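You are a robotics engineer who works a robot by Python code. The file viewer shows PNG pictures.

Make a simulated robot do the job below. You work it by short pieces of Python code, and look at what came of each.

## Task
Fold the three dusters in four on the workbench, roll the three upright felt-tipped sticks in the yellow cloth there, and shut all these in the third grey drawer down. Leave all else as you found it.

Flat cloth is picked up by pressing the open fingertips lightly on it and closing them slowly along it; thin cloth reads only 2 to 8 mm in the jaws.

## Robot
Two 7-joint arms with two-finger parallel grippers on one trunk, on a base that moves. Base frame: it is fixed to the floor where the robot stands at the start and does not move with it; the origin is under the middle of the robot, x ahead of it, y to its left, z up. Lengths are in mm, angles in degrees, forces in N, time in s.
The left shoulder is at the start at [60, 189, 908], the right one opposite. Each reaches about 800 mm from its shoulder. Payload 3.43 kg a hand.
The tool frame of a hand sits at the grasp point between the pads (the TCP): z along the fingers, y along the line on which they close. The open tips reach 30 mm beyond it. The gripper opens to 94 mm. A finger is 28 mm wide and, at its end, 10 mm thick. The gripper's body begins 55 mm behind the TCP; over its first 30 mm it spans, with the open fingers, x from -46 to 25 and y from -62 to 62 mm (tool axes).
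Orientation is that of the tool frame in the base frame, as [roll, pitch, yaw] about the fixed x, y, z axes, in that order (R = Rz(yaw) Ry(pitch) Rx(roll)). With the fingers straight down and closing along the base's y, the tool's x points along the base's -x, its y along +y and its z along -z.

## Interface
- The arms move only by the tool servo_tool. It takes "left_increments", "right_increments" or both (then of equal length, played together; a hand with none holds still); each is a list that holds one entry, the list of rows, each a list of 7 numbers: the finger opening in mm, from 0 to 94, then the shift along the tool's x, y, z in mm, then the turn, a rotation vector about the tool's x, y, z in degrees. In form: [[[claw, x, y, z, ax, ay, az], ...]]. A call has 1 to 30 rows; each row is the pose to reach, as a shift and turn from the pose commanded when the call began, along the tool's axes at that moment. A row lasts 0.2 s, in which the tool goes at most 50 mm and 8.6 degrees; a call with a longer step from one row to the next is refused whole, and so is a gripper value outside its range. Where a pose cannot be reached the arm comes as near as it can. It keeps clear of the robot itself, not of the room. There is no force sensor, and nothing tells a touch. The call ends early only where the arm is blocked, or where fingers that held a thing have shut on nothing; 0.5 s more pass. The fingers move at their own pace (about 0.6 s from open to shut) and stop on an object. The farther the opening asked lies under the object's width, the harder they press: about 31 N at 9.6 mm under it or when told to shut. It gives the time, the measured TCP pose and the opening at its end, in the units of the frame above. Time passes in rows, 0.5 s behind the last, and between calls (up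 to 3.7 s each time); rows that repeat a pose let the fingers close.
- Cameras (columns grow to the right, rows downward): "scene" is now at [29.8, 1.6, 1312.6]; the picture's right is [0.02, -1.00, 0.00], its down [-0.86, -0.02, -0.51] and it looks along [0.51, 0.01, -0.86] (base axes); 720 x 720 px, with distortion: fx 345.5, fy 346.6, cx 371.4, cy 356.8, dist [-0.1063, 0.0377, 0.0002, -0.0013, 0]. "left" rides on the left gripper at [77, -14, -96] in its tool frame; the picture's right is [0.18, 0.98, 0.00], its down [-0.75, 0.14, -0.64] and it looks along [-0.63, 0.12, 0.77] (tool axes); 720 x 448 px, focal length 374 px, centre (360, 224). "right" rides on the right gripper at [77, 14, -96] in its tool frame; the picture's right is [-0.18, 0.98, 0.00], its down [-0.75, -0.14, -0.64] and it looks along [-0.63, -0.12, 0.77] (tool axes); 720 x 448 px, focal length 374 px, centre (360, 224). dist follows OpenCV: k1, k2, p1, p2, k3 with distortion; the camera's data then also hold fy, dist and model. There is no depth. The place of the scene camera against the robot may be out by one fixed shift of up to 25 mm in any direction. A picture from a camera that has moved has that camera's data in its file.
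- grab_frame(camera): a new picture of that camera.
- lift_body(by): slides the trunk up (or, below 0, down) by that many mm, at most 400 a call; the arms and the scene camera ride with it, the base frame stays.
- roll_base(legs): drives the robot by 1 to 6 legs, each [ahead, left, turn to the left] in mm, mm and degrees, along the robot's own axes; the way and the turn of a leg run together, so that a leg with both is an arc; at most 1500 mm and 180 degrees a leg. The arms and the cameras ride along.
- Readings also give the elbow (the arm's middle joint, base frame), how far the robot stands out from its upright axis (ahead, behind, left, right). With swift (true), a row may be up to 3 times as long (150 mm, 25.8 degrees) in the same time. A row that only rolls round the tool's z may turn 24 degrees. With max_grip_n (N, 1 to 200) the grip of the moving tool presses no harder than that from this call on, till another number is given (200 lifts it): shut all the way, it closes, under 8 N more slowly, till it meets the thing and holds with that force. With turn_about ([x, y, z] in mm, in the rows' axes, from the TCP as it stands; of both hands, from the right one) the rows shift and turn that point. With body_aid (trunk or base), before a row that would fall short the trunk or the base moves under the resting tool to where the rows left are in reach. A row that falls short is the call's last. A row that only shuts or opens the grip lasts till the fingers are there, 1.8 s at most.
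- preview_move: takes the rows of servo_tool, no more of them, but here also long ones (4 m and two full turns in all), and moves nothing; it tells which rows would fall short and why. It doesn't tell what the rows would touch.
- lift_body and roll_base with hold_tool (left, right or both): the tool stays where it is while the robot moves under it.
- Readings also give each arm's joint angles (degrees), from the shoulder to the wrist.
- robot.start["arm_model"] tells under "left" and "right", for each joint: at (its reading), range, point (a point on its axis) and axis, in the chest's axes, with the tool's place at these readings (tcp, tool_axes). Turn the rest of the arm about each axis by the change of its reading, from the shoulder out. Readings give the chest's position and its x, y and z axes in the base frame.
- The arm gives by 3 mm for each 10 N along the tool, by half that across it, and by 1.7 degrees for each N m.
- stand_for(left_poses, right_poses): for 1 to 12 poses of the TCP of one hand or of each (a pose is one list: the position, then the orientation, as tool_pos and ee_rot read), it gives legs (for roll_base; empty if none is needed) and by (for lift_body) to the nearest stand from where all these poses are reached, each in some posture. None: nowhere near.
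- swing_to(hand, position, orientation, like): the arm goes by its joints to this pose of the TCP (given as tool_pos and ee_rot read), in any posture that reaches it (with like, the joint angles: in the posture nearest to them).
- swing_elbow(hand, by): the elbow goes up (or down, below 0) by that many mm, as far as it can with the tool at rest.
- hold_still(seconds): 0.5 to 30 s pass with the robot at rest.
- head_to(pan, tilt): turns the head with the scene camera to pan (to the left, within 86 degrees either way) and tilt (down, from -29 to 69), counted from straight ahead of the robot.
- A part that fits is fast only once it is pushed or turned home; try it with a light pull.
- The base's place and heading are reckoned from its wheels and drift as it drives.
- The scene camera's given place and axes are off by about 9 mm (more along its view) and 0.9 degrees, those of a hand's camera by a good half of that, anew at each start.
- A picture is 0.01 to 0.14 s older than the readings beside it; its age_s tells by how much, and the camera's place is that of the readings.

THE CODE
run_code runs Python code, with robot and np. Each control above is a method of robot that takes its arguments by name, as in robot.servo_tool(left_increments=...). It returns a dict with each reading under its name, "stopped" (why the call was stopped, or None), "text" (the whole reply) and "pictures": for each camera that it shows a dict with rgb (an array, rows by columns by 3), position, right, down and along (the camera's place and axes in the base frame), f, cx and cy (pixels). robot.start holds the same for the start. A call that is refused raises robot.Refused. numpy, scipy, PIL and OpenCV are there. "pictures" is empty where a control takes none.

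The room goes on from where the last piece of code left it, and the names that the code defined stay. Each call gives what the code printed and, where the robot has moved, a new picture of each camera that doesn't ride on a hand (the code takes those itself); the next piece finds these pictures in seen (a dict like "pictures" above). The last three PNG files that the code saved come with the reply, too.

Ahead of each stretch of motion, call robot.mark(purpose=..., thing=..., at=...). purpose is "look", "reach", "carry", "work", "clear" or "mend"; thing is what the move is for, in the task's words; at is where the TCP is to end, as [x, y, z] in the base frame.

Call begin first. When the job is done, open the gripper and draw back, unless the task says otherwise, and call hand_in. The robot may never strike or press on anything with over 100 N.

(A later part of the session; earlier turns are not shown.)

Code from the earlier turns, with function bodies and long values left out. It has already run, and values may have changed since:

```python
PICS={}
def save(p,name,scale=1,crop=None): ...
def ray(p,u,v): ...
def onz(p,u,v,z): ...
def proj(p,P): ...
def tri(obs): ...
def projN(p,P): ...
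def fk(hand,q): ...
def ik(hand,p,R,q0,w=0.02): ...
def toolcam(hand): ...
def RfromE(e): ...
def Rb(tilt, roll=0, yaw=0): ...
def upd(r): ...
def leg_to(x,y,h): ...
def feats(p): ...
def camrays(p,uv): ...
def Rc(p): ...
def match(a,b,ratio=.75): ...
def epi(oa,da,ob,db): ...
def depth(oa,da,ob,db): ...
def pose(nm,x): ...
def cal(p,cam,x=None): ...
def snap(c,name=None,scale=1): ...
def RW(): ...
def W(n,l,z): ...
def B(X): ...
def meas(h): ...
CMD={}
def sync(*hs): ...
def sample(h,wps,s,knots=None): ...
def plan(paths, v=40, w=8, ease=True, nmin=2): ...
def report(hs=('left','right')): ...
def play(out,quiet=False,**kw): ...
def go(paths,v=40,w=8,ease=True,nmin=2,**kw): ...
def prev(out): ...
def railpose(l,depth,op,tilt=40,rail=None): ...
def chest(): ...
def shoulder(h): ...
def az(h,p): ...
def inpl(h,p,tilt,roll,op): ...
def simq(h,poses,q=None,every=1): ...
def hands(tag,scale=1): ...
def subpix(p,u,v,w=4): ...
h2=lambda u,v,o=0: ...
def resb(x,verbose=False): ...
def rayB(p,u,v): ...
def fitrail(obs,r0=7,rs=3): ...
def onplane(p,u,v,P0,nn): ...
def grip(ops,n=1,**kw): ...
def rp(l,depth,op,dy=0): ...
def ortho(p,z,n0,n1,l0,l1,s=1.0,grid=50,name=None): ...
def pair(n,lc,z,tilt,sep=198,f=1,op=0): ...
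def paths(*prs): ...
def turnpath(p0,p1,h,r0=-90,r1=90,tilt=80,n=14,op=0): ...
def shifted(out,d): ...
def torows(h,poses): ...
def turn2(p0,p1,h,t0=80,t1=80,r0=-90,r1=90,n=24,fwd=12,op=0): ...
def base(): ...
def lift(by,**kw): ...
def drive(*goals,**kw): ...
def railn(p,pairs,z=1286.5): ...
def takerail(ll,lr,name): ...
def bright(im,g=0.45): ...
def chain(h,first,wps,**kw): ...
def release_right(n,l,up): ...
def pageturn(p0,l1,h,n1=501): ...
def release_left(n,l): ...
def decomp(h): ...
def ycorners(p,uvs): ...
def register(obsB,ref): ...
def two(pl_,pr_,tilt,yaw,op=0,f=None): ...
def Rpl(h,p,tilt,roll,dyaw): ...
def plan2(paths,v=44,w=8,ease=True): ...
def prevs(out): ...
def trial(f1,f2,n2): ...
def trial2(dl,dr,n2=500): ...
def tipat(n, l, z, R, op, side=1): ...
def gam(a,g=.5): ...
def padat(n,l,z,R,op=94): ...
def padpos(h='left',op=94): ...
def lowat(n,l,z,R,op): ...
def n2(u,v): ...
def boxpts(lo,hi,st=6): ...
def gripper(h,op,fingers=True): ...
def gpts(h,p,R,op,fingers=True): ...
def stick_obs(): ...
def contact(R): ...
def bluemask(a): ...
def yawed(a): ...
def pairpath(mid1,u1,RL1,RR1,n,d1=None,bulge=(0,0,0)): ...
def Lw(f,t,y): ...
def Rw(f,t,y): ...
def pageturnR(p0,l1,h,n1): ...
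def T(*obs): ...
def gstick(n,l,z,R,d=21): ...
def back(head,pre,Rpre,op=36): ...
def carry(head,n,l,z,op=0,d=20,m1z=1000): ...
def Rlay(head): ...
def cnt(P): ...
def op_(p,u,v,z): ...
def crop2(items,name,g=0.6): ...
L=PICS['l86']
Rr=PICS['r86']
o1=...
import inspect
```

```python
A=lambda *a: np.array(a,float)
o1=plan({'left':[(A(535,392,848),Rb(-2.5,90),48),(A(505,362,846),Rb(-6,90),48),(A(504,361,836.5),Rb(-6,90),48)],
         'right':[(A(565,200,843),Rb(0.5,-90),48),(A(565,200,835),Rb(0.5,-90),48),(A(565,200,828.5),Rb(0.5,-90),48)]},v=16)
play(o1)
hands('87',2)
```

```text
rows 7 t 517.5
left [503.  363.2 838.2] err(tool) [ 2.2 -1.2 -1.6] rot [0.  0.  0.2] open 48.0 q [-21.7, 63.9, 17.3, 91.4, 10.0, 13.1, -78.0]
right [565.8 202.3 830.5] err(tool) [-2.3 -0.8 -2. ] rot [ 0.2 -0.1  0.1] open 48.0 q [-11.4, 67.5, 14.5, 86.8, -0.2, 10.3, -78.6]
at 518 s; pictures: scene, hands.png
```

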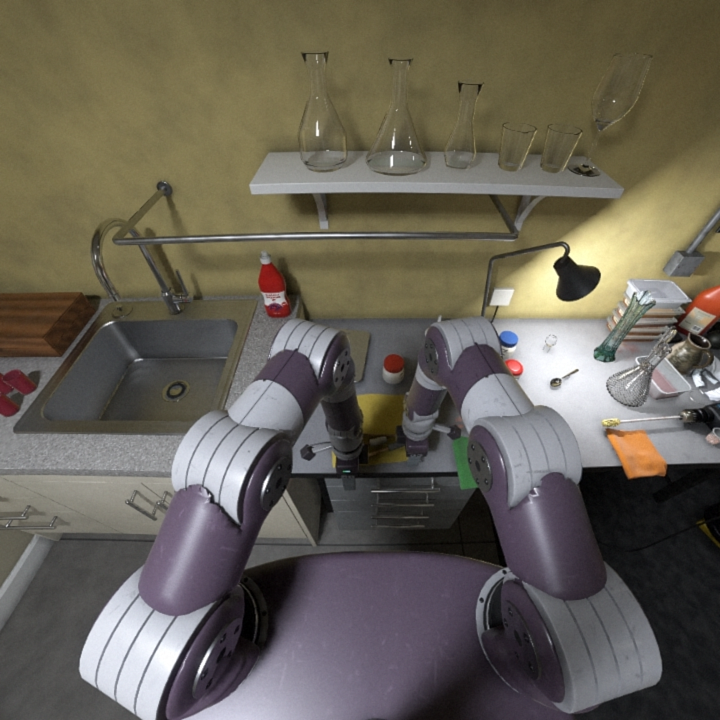

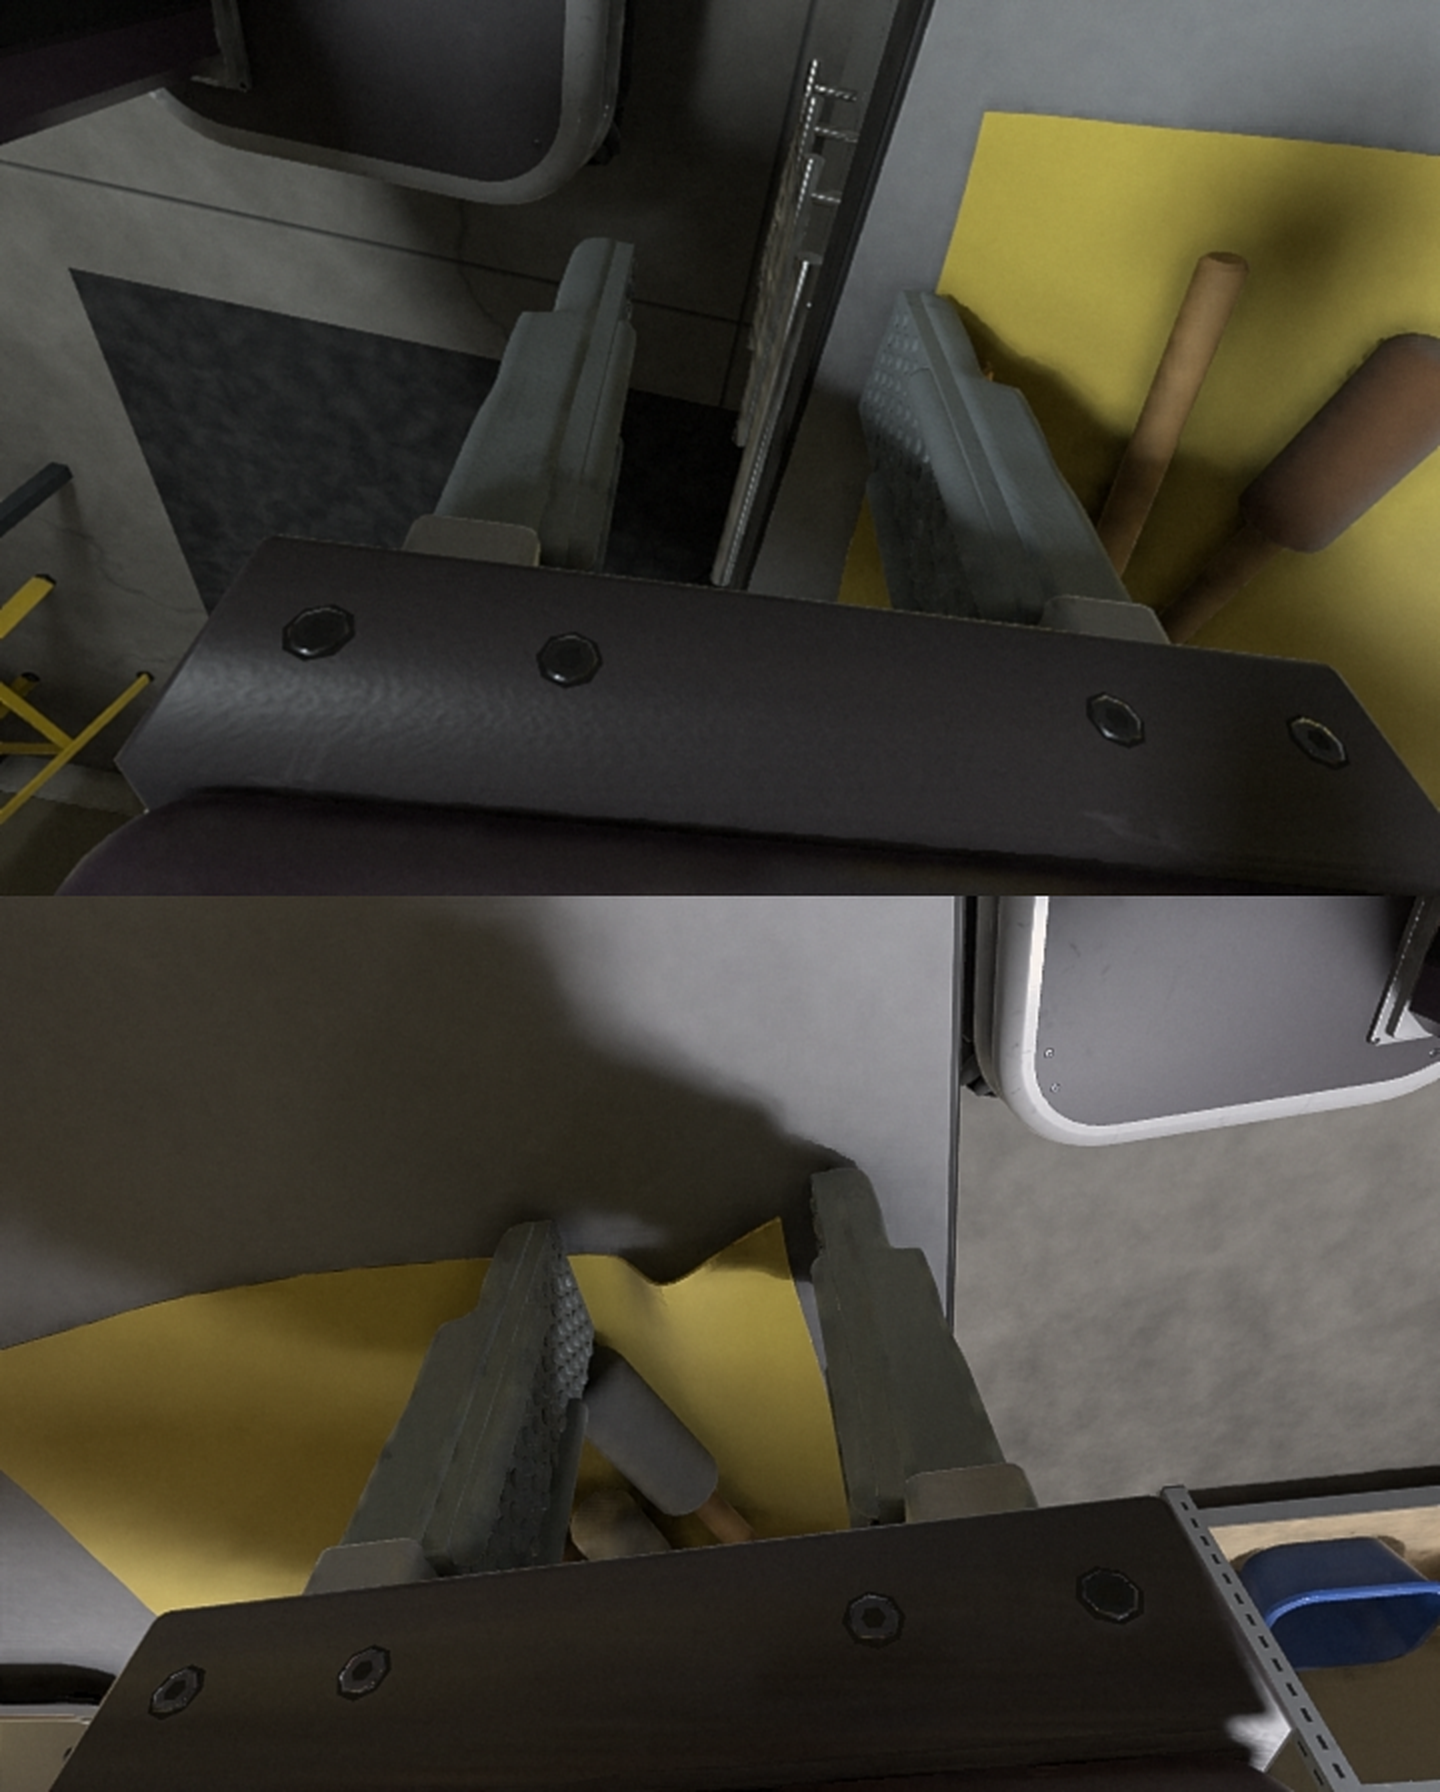

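```python
o1=plan({'left':[(A(507,361,834.2),Rb(-4,90),48),(A(530,361,833.2),Rb(-2.2,90),48)]},v=8,ease=False)
play(o1)
p=snap('left'); PICS['l88']=p; save(p,'l88',2)
```

```text
rows 4 t 518.8
left [529.8 363.3 834.6] err(tool) [ 2.3 -0.2 -1.4] rot [ 0.1 -0.1  0.1] open 48.0 q [-21.0, 65.7, 16.0, 88.7, 4.2, 11.7, -73.0]
at 519 s; pictures: scene, l88.png
```

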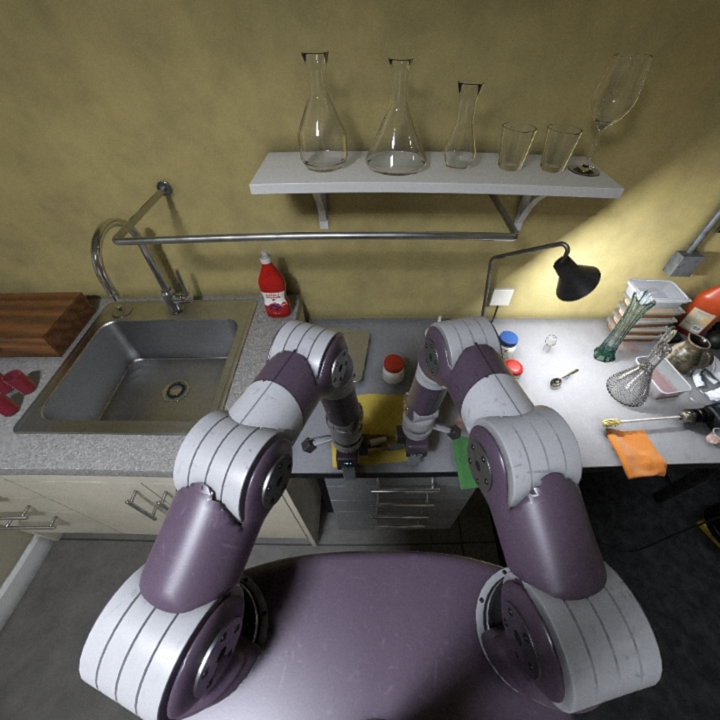

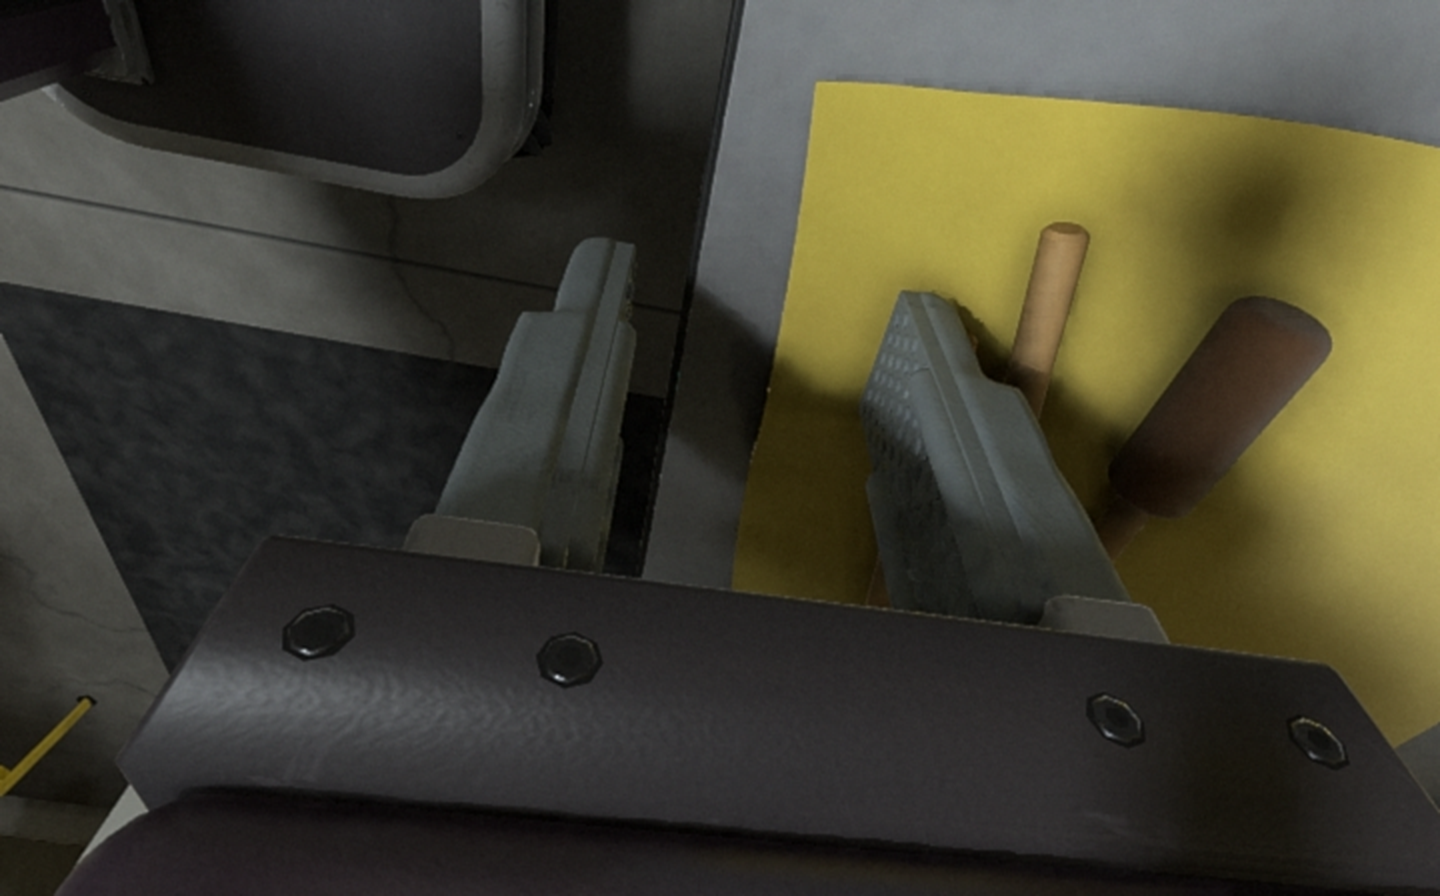

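```python
o1=plan({'left':[(A(556,361,832.8),Rb(-1.5,90),48),(A(554,368,834),Rb(-1,90),48),(A(552,398,834),Rb(0.5,90),48)]},v=9,ease=False)
play(o1)
hands('89',2)
```

```text
rows 8 t 520.7
left [551.5 400.6 834.4] err(tool) [ 2.6 -0.5 -0.4] rot [ 0.1 -0.3  0.2] open 48.0 q [-15.1, 65.3, 16.6, 88.4, 1.0, 9.2, -75.9]
at 521 s; pictures: scene, hands.png
```

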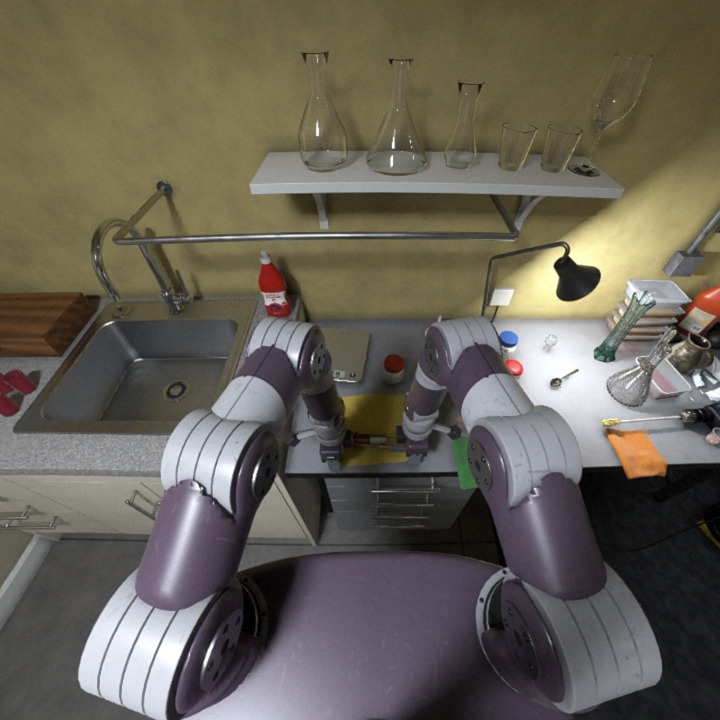

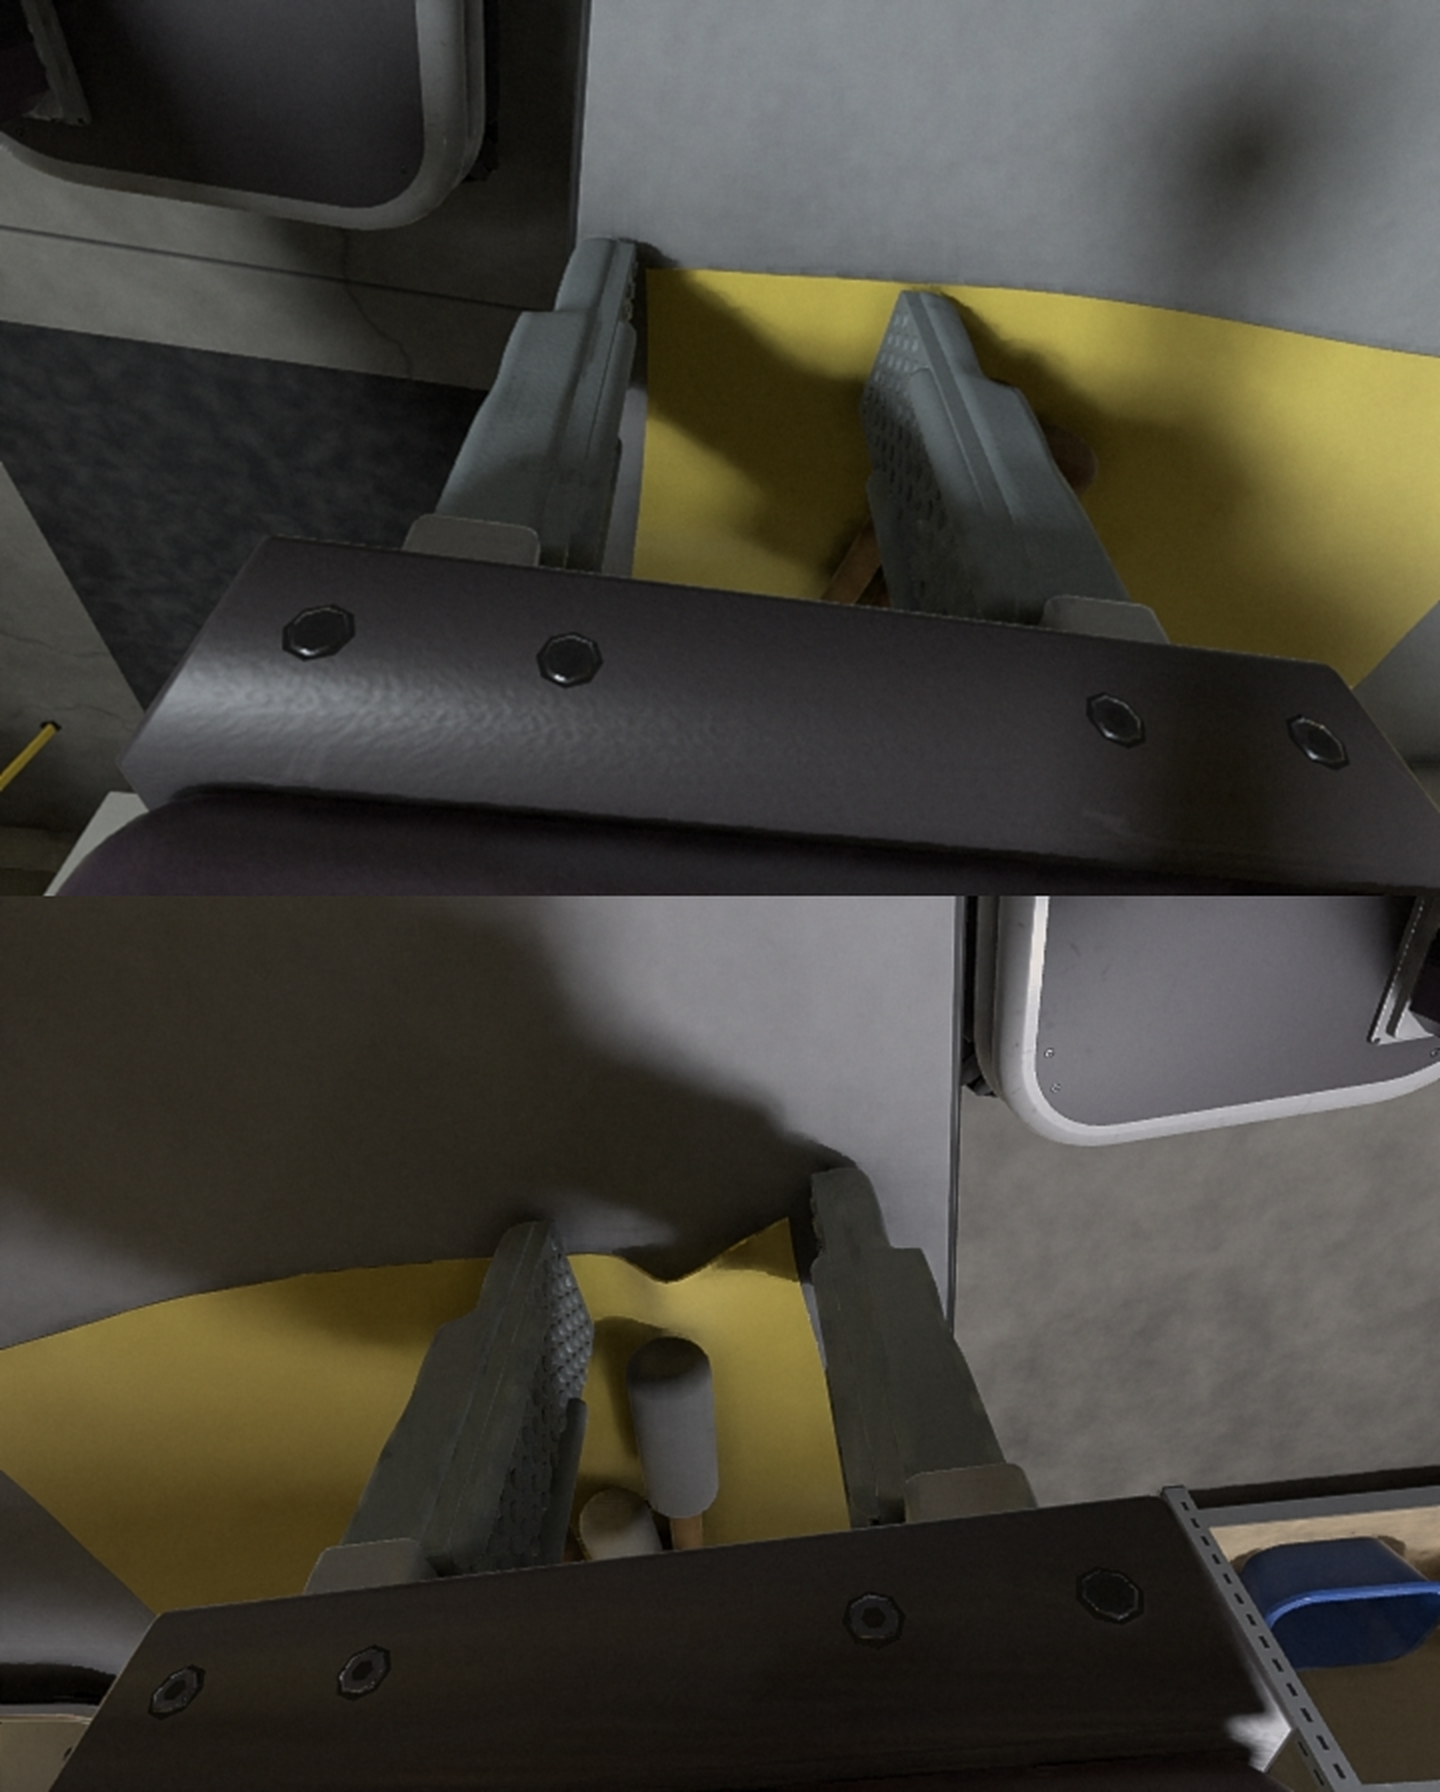

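```python
robot.mark(purpose='mend',thing='nudge the grey stick away from the edge of the yellow cloth',at=W(556,250,832.5).tolist())
Lp=(A(552,398,829),Rb(0.5,90),48)
rp=[(A(564,200,845),Rb(0,-90),48),(A(527,202,846),Rb(-2.5,-90),48),(A(523,246,839),Rb(-2.5,-90),48),(A(524,250,833),Rb(-2,-90),48)]
o1=plan({'left':[Lp]*4,'right':rp},v=16)
prevs(o1)
play(o1)
p=snap('right'); PICS['r90']=p; save(p,'r90',2)
```

```text
rows 9 t 522.8
left [551.5 400.2 830.8] err(tool) [ 2.2 -0.5 -1.8] rot [ 0.  -0.2  0.2] open 48.0 q [-15.1, 65.9, 16.6, 87.9, 0.3, 9.0, -75.1]
right [524.9 252.3 834.1] err(tool) [-2.3 -0.8 -1.1] rot [-0.3 -0.1  0.2] open 48.0 q [-19.7, 65.0, 16.6, 90.3, 4.7, 10.1, -75.1]
at 523 s; pictures: scene, r90.png
```

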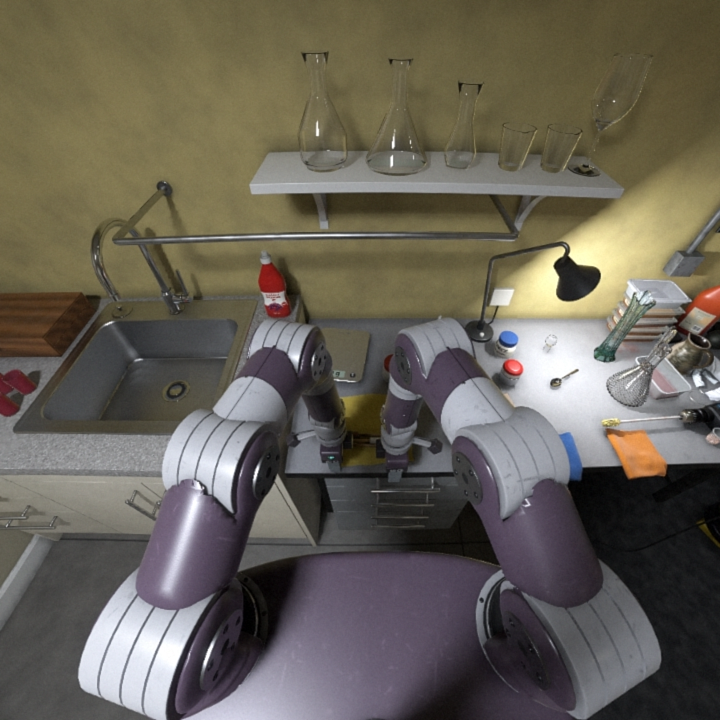

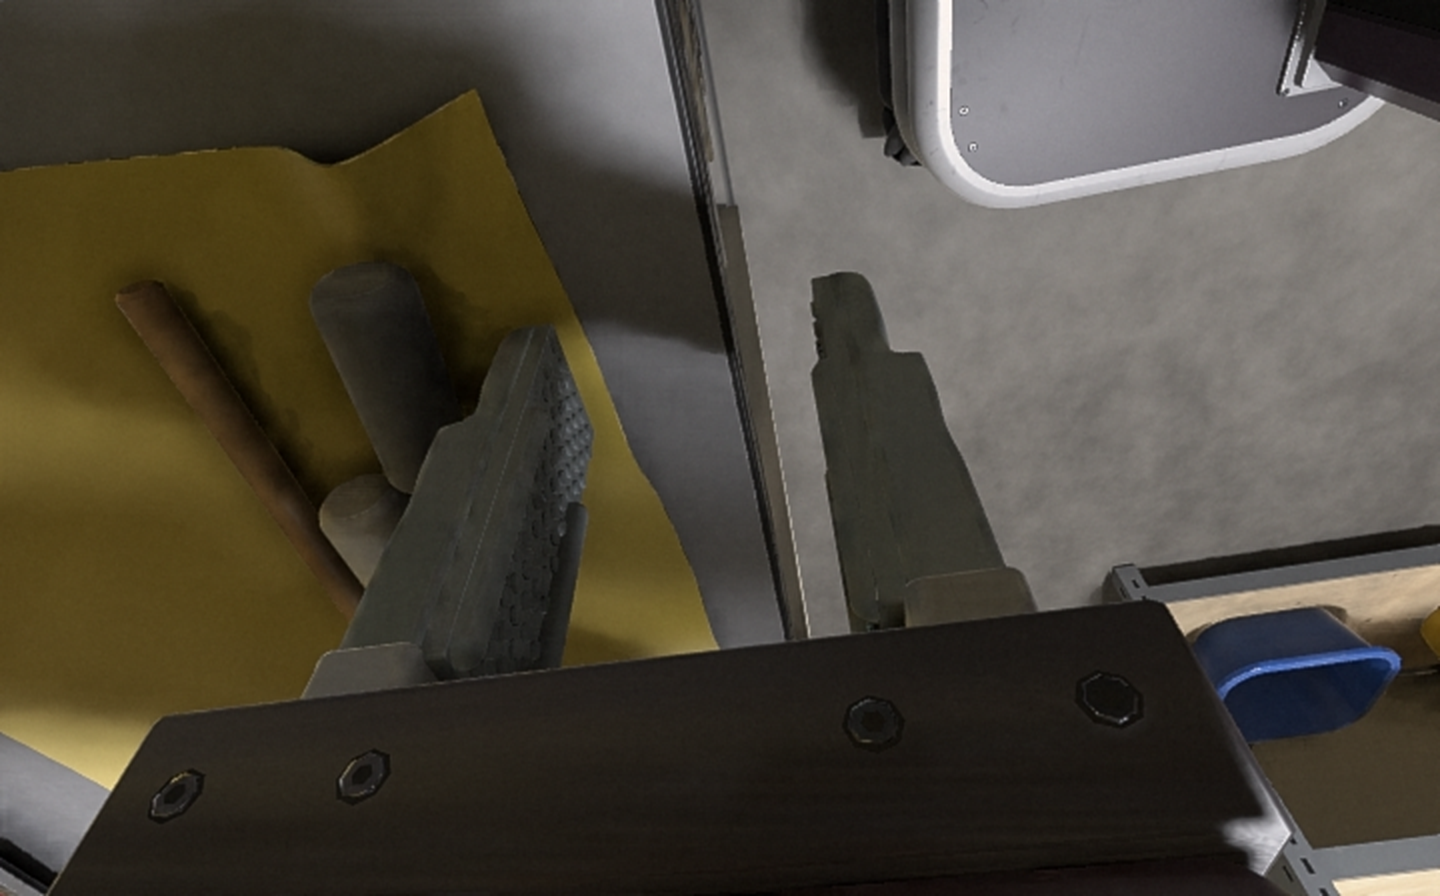

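```python
o1=plan({'right':[(A(553,250,832.5),Rb(-1.5,-90),48)]},v=7,ease=False)
o2=None
play(o1)
p=snap('right'); PICS['r91']=p; save(p,'r91',2)
```

```text
rows 5 t 524.2
right [554.2 252.  833.7] err(tool) [-2.  -1.1 -1.2] rot [ 0.  -0.1  0.2] open 48.0 q [-18.4, 67.6, 14.2, 85.2, 2.3, 14.2, -73.9]
at 524 s; pictures: scene, r91.png
```

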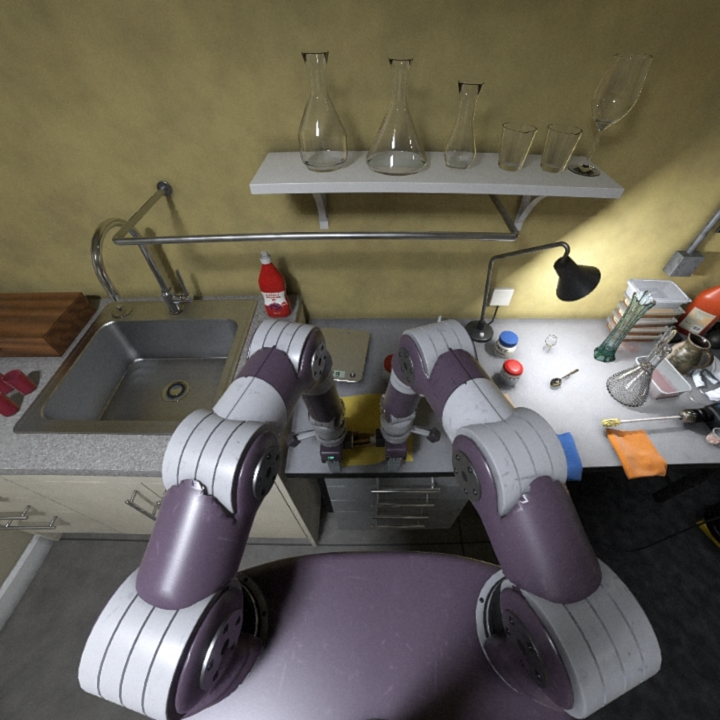

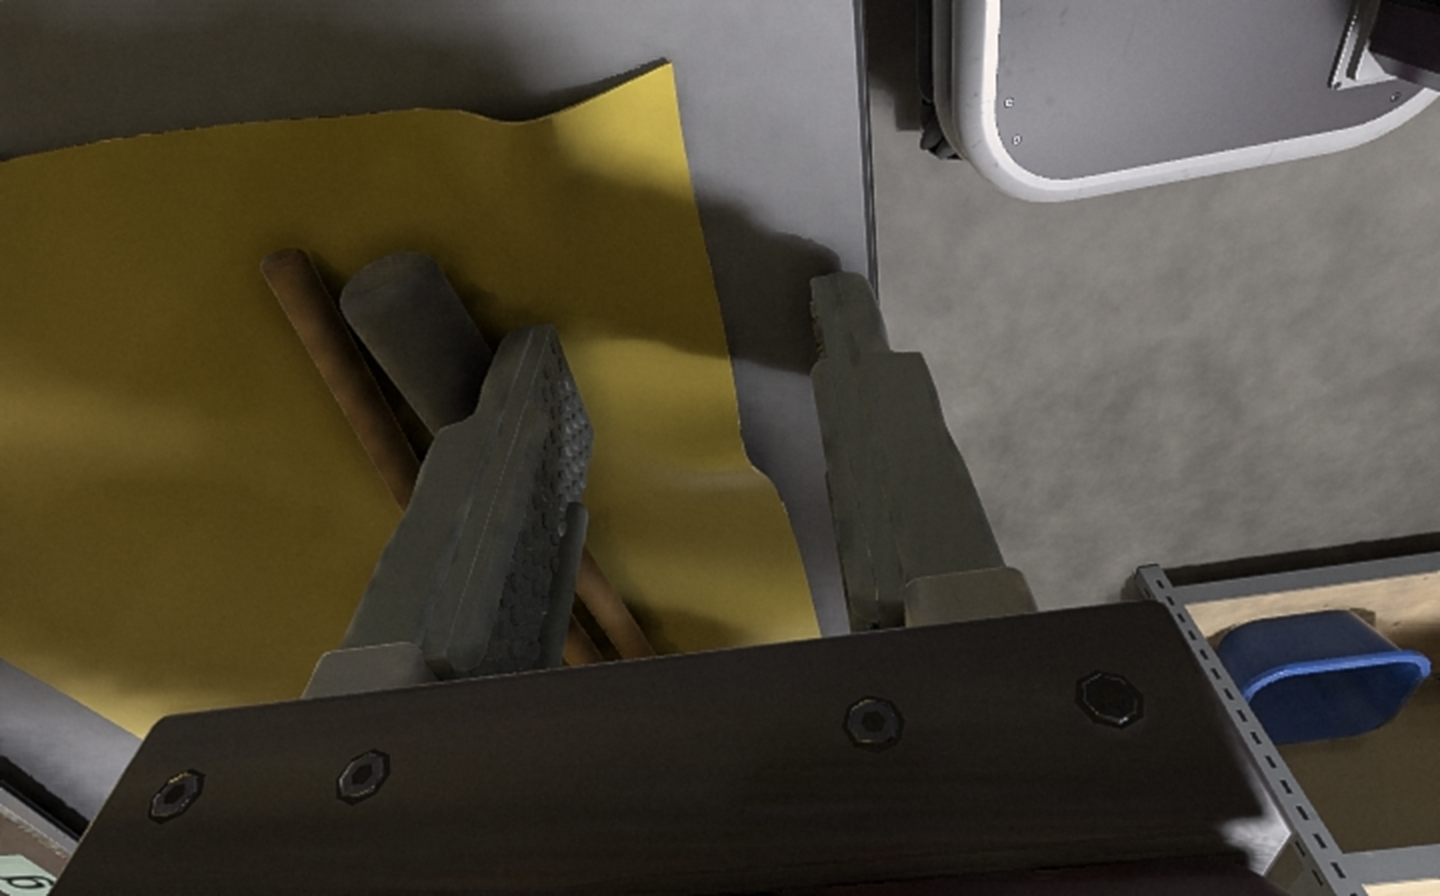

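```python
Rr=PICS['r91']
print('corner',np.round(op_(Rr,336,32,805),1),np.round(op_(Rr,336,32,808),1),'apex',np.round(op_(Rr,263,61,811),1),'base',np.round(op_(Rr,215,54,805),1))
print('edge',[np.round(op_(Rr,u,v,805),1) for u,v in [(353,120),(370,215),(408,315)]])
print('head end',np.round(op_(Rr,195,142,813),1),'brown end',np.round(op_(Rr,142,130,809),1),'grey shaft',np.round(op_(Rr,315,325,811),1))
robot.mark(purpose='reach',thing='right near corner of the yellow cloth',at=W(568,201,829).tolist())
o1=plan({'right':[(A(551,247,841),Rb(-1,-90),48),(A(553,204,845),Rb(0,-90),48),(A(566,200,843),Rb(0.5,-90),48)]},v=16)
play(o1)
hands('92',2)
```

```text
corner [545.2 199.7 805. ] [545. 199. 808.] apex [568.5 201.8 811. ] base [584.1 198.4 805. ]
edge [array([545.9, 229. , 805. ]), array([547.5, 273.7, 805. ]), array([538.9, 350.2, 805. ])]
head end [600.2 222.1 813. ] brown end [617.9 215.8 809. ] grey shaft [589.6 338.6 811. ]
rows 7 t 526.0
right [566.6 202.1 843.5] err(tool) [-2.1 -0.6 -0.5] rot [-0.2 -0.1  0.1] open 48.0 q [-11.3, 64.9, 15.4, 87.6, -0.1, 11.7, -78.8]
at 526 s; pictures: scene, hands.png
```

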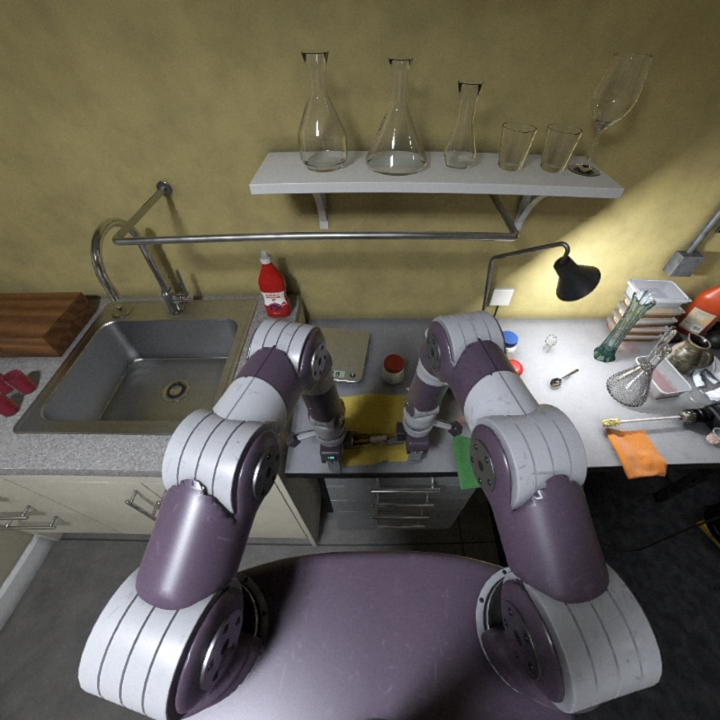

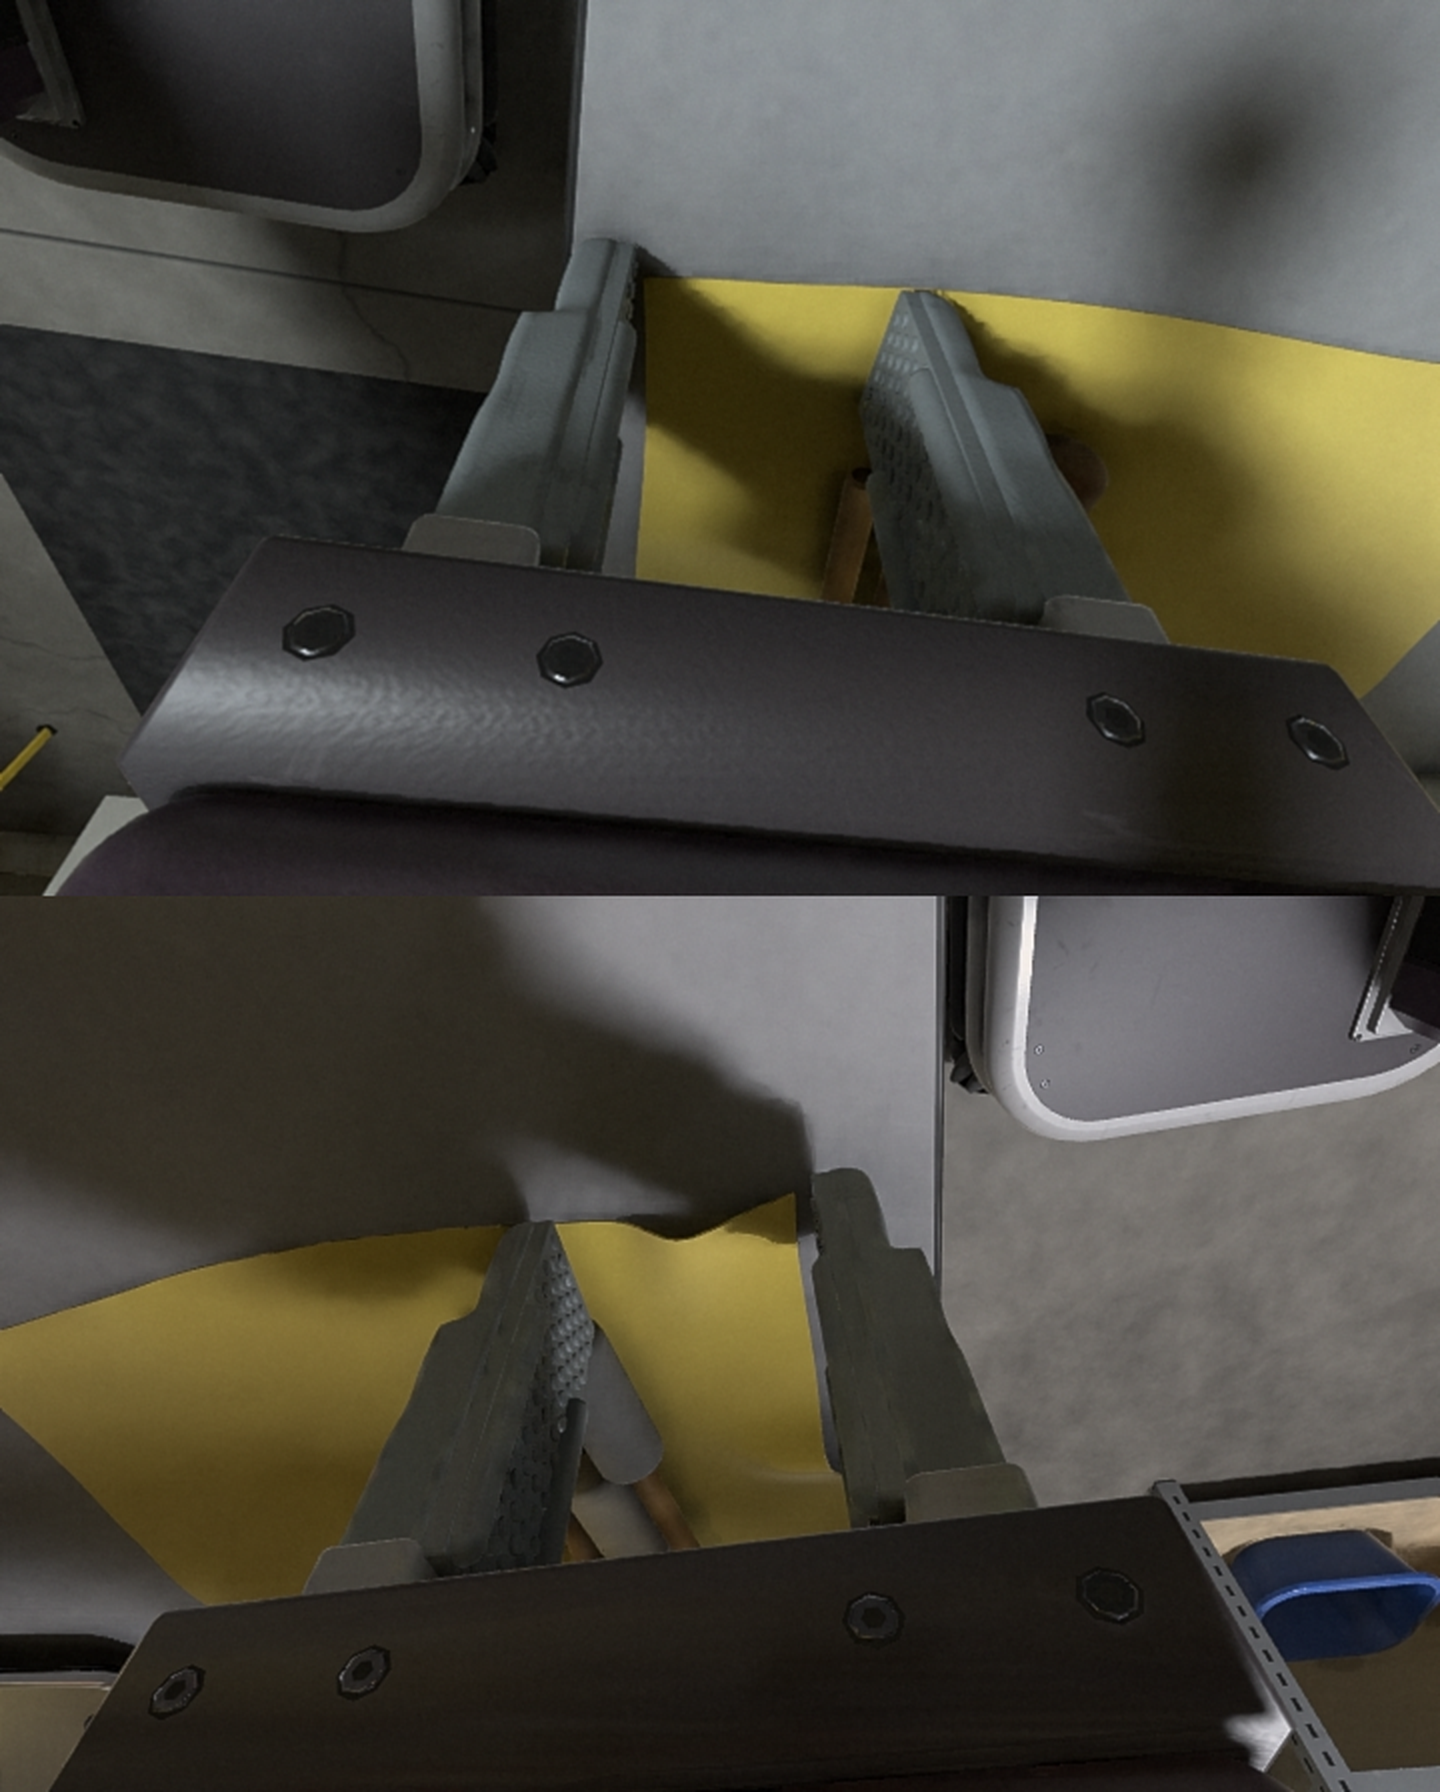

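```python
o1=plan({'left':[(A(552,398,828.3),Rb(0.3,90),48)],'right':[(A(565,200,827.6),Rb(0.3,-90),48)]},v=10)
play(o1)
robot.mark(purpose='work',thing='pinch the near corners of the yellow cloth',at=W(552,398,828.3).tolist())
def closeseq(ops,hs=('left','right'),**kw):
    out={h:[(CMD[h][0].copy(),CMD[h][1].copy(),float(o)) for o in ops] for h in hs}
    return play(out,**kw)
closeseq([43,38,33,28],max_grip_n=25)
hands('93',2)
```

```text
rows 4 t 526.9
left [551.4 400.2 830.7] err(tool) [ 2.2 -0.6 -2.4] rot [-0.3 -0.2  0.2] open 48.0 q [-15.2, 66.0, 16.7, 87.8, 0.1, 8.9, -74.8]
right [566.3 202.  830.5] err(tool) [-2.  -1.3 -2.9] rot [ 0.1 -0.1  0.1] open 47.6 q [-11.3, 67.1, 15.6, 85.7, -0.2, 11.0, -78.7]
rows 4 t 537.9
left [551.7 400.3 830.9] err(tool) [ 2.3 -0.2 -2.6] rot [-0.2 -0.1  0.2] open 28.4 q [-15.2, 66.0, 16.6, 87.7, -0.6, 9.1, -74.1]
right [566.4 202.5 830.5] err(tool) [-2.5 -1.5 -2.9] rot [0.4 0.2 0.2] open 28.4 q [-11.5, 67.0, 15.7, 85.8, -1.8, 10.7, -76.8]
at 538 s; pictures: scene, hands.png
```

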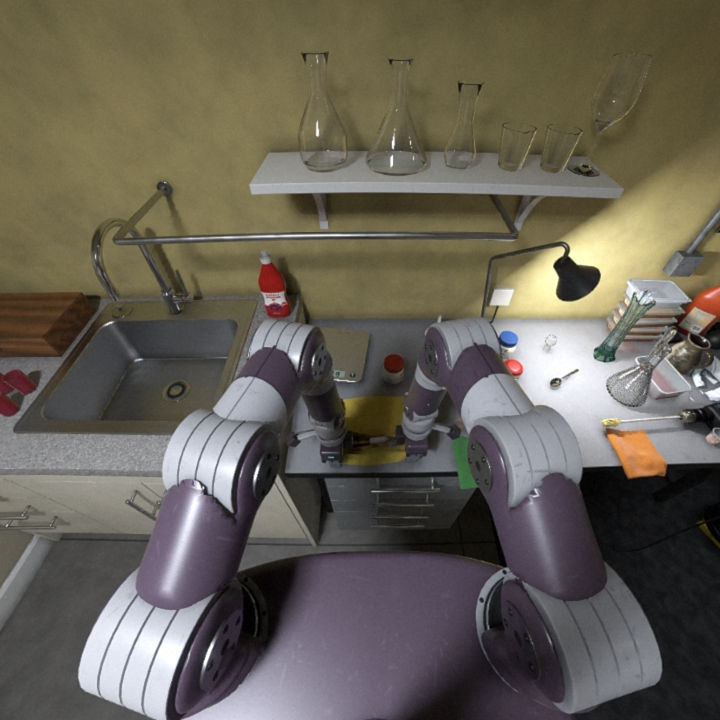

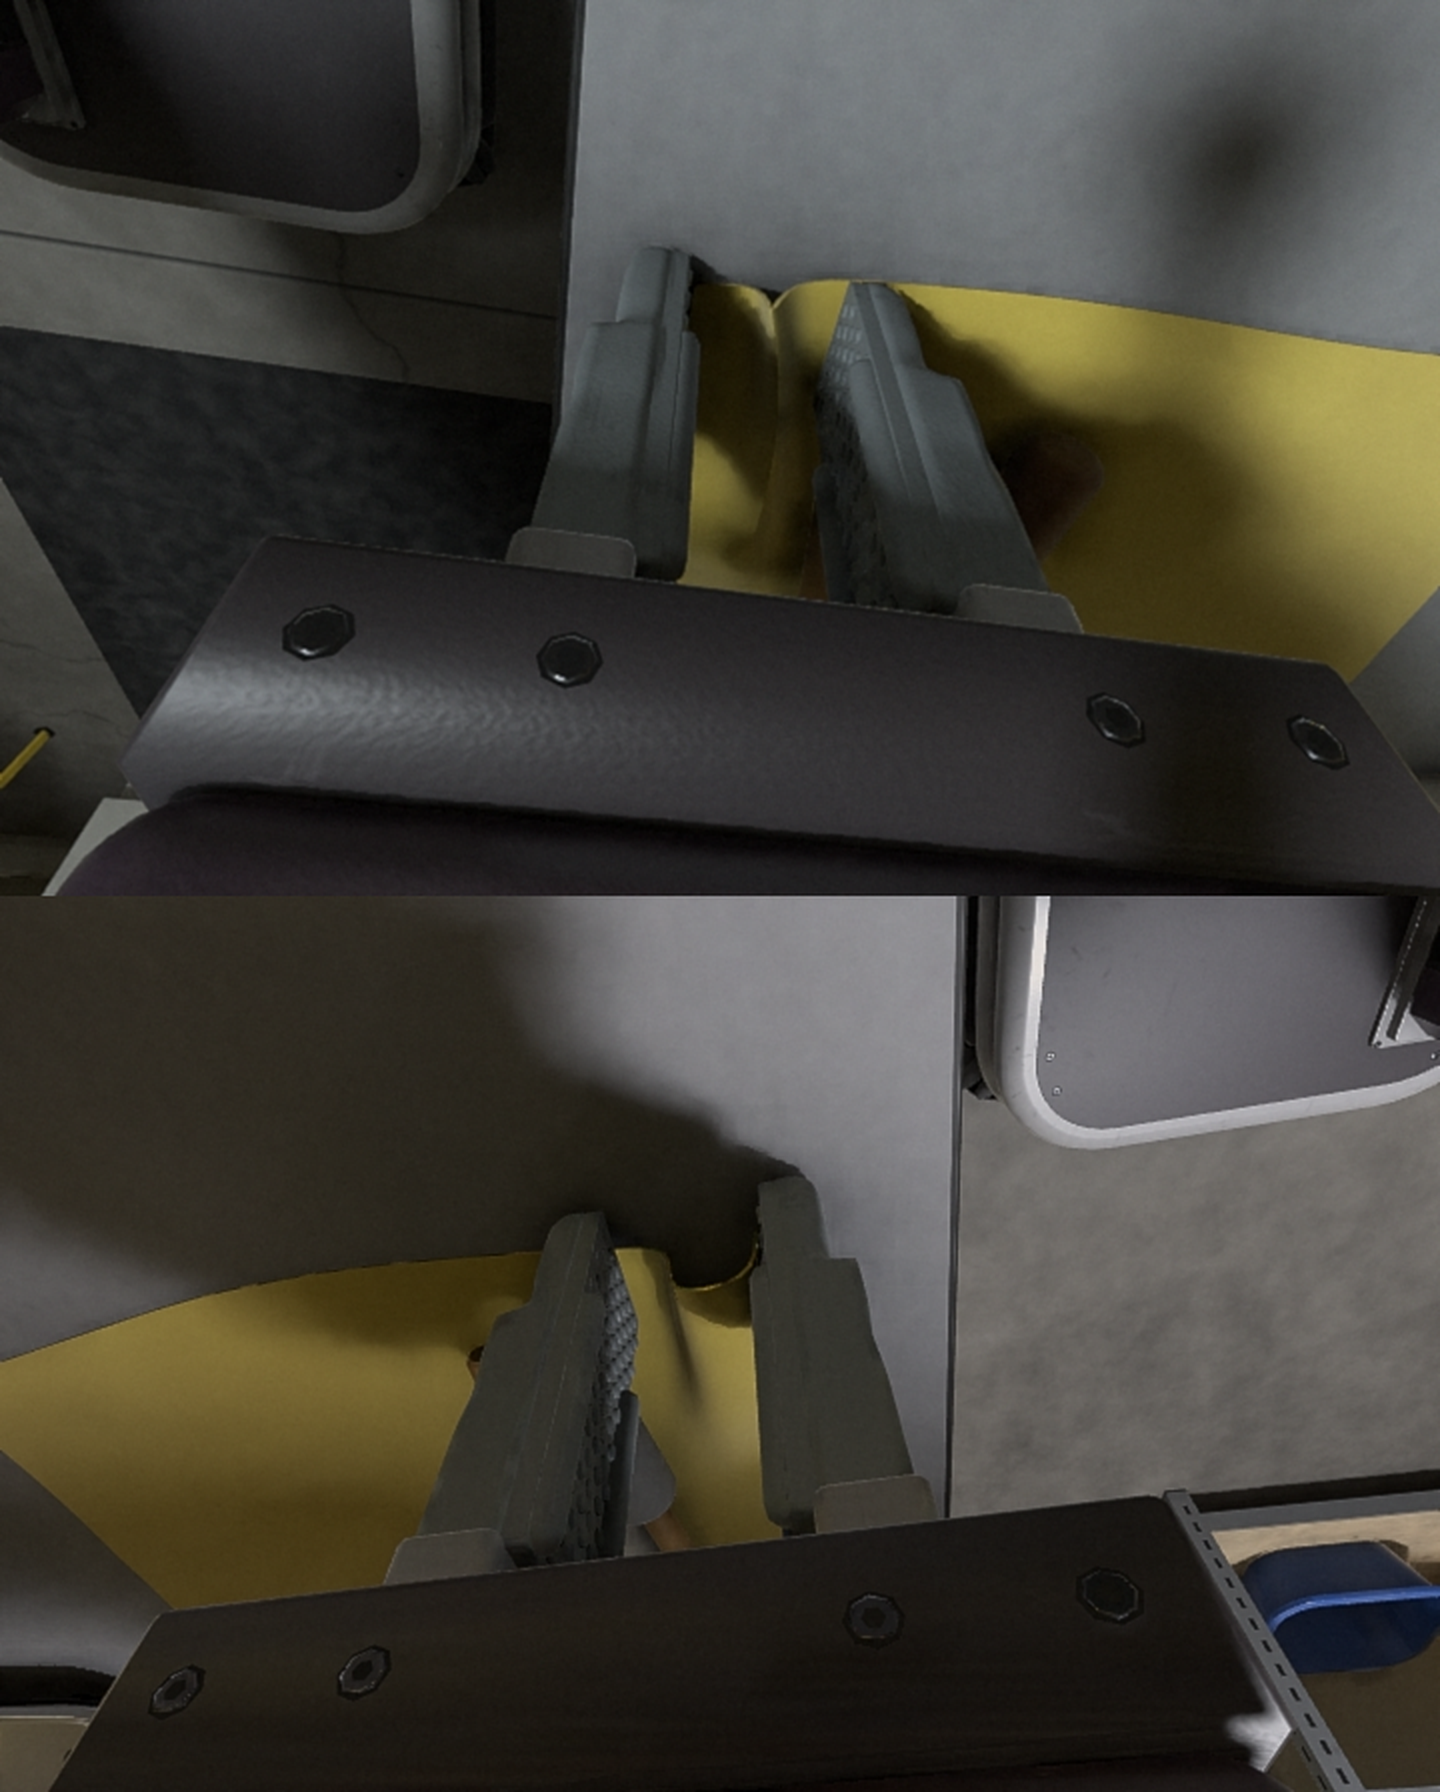

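```python
closeseq([18,0],max_grip_n=25)
hands('94',2)
```

```text
rows 2 t 540.0
left [551.5 399.7 831.1] err(tool) [ 1.7 -0.4 -2.8] rot [-0.1 -0.1  0.2] open 2.4 q [-15.2, 66.0, 16.6, 87.6, -0.2, 9.3, -74.4]
right [566.3 202.1 830.6] err(tool) [-2.1 -1.3 -3. ] rot [-0.  -0.3 -0.1] open 2.4 q [-11.2, 67.1, 15.5, 85.7, 1.3, 11.2, -80.6]
at 542 s; pictures: scene, hands.png
```

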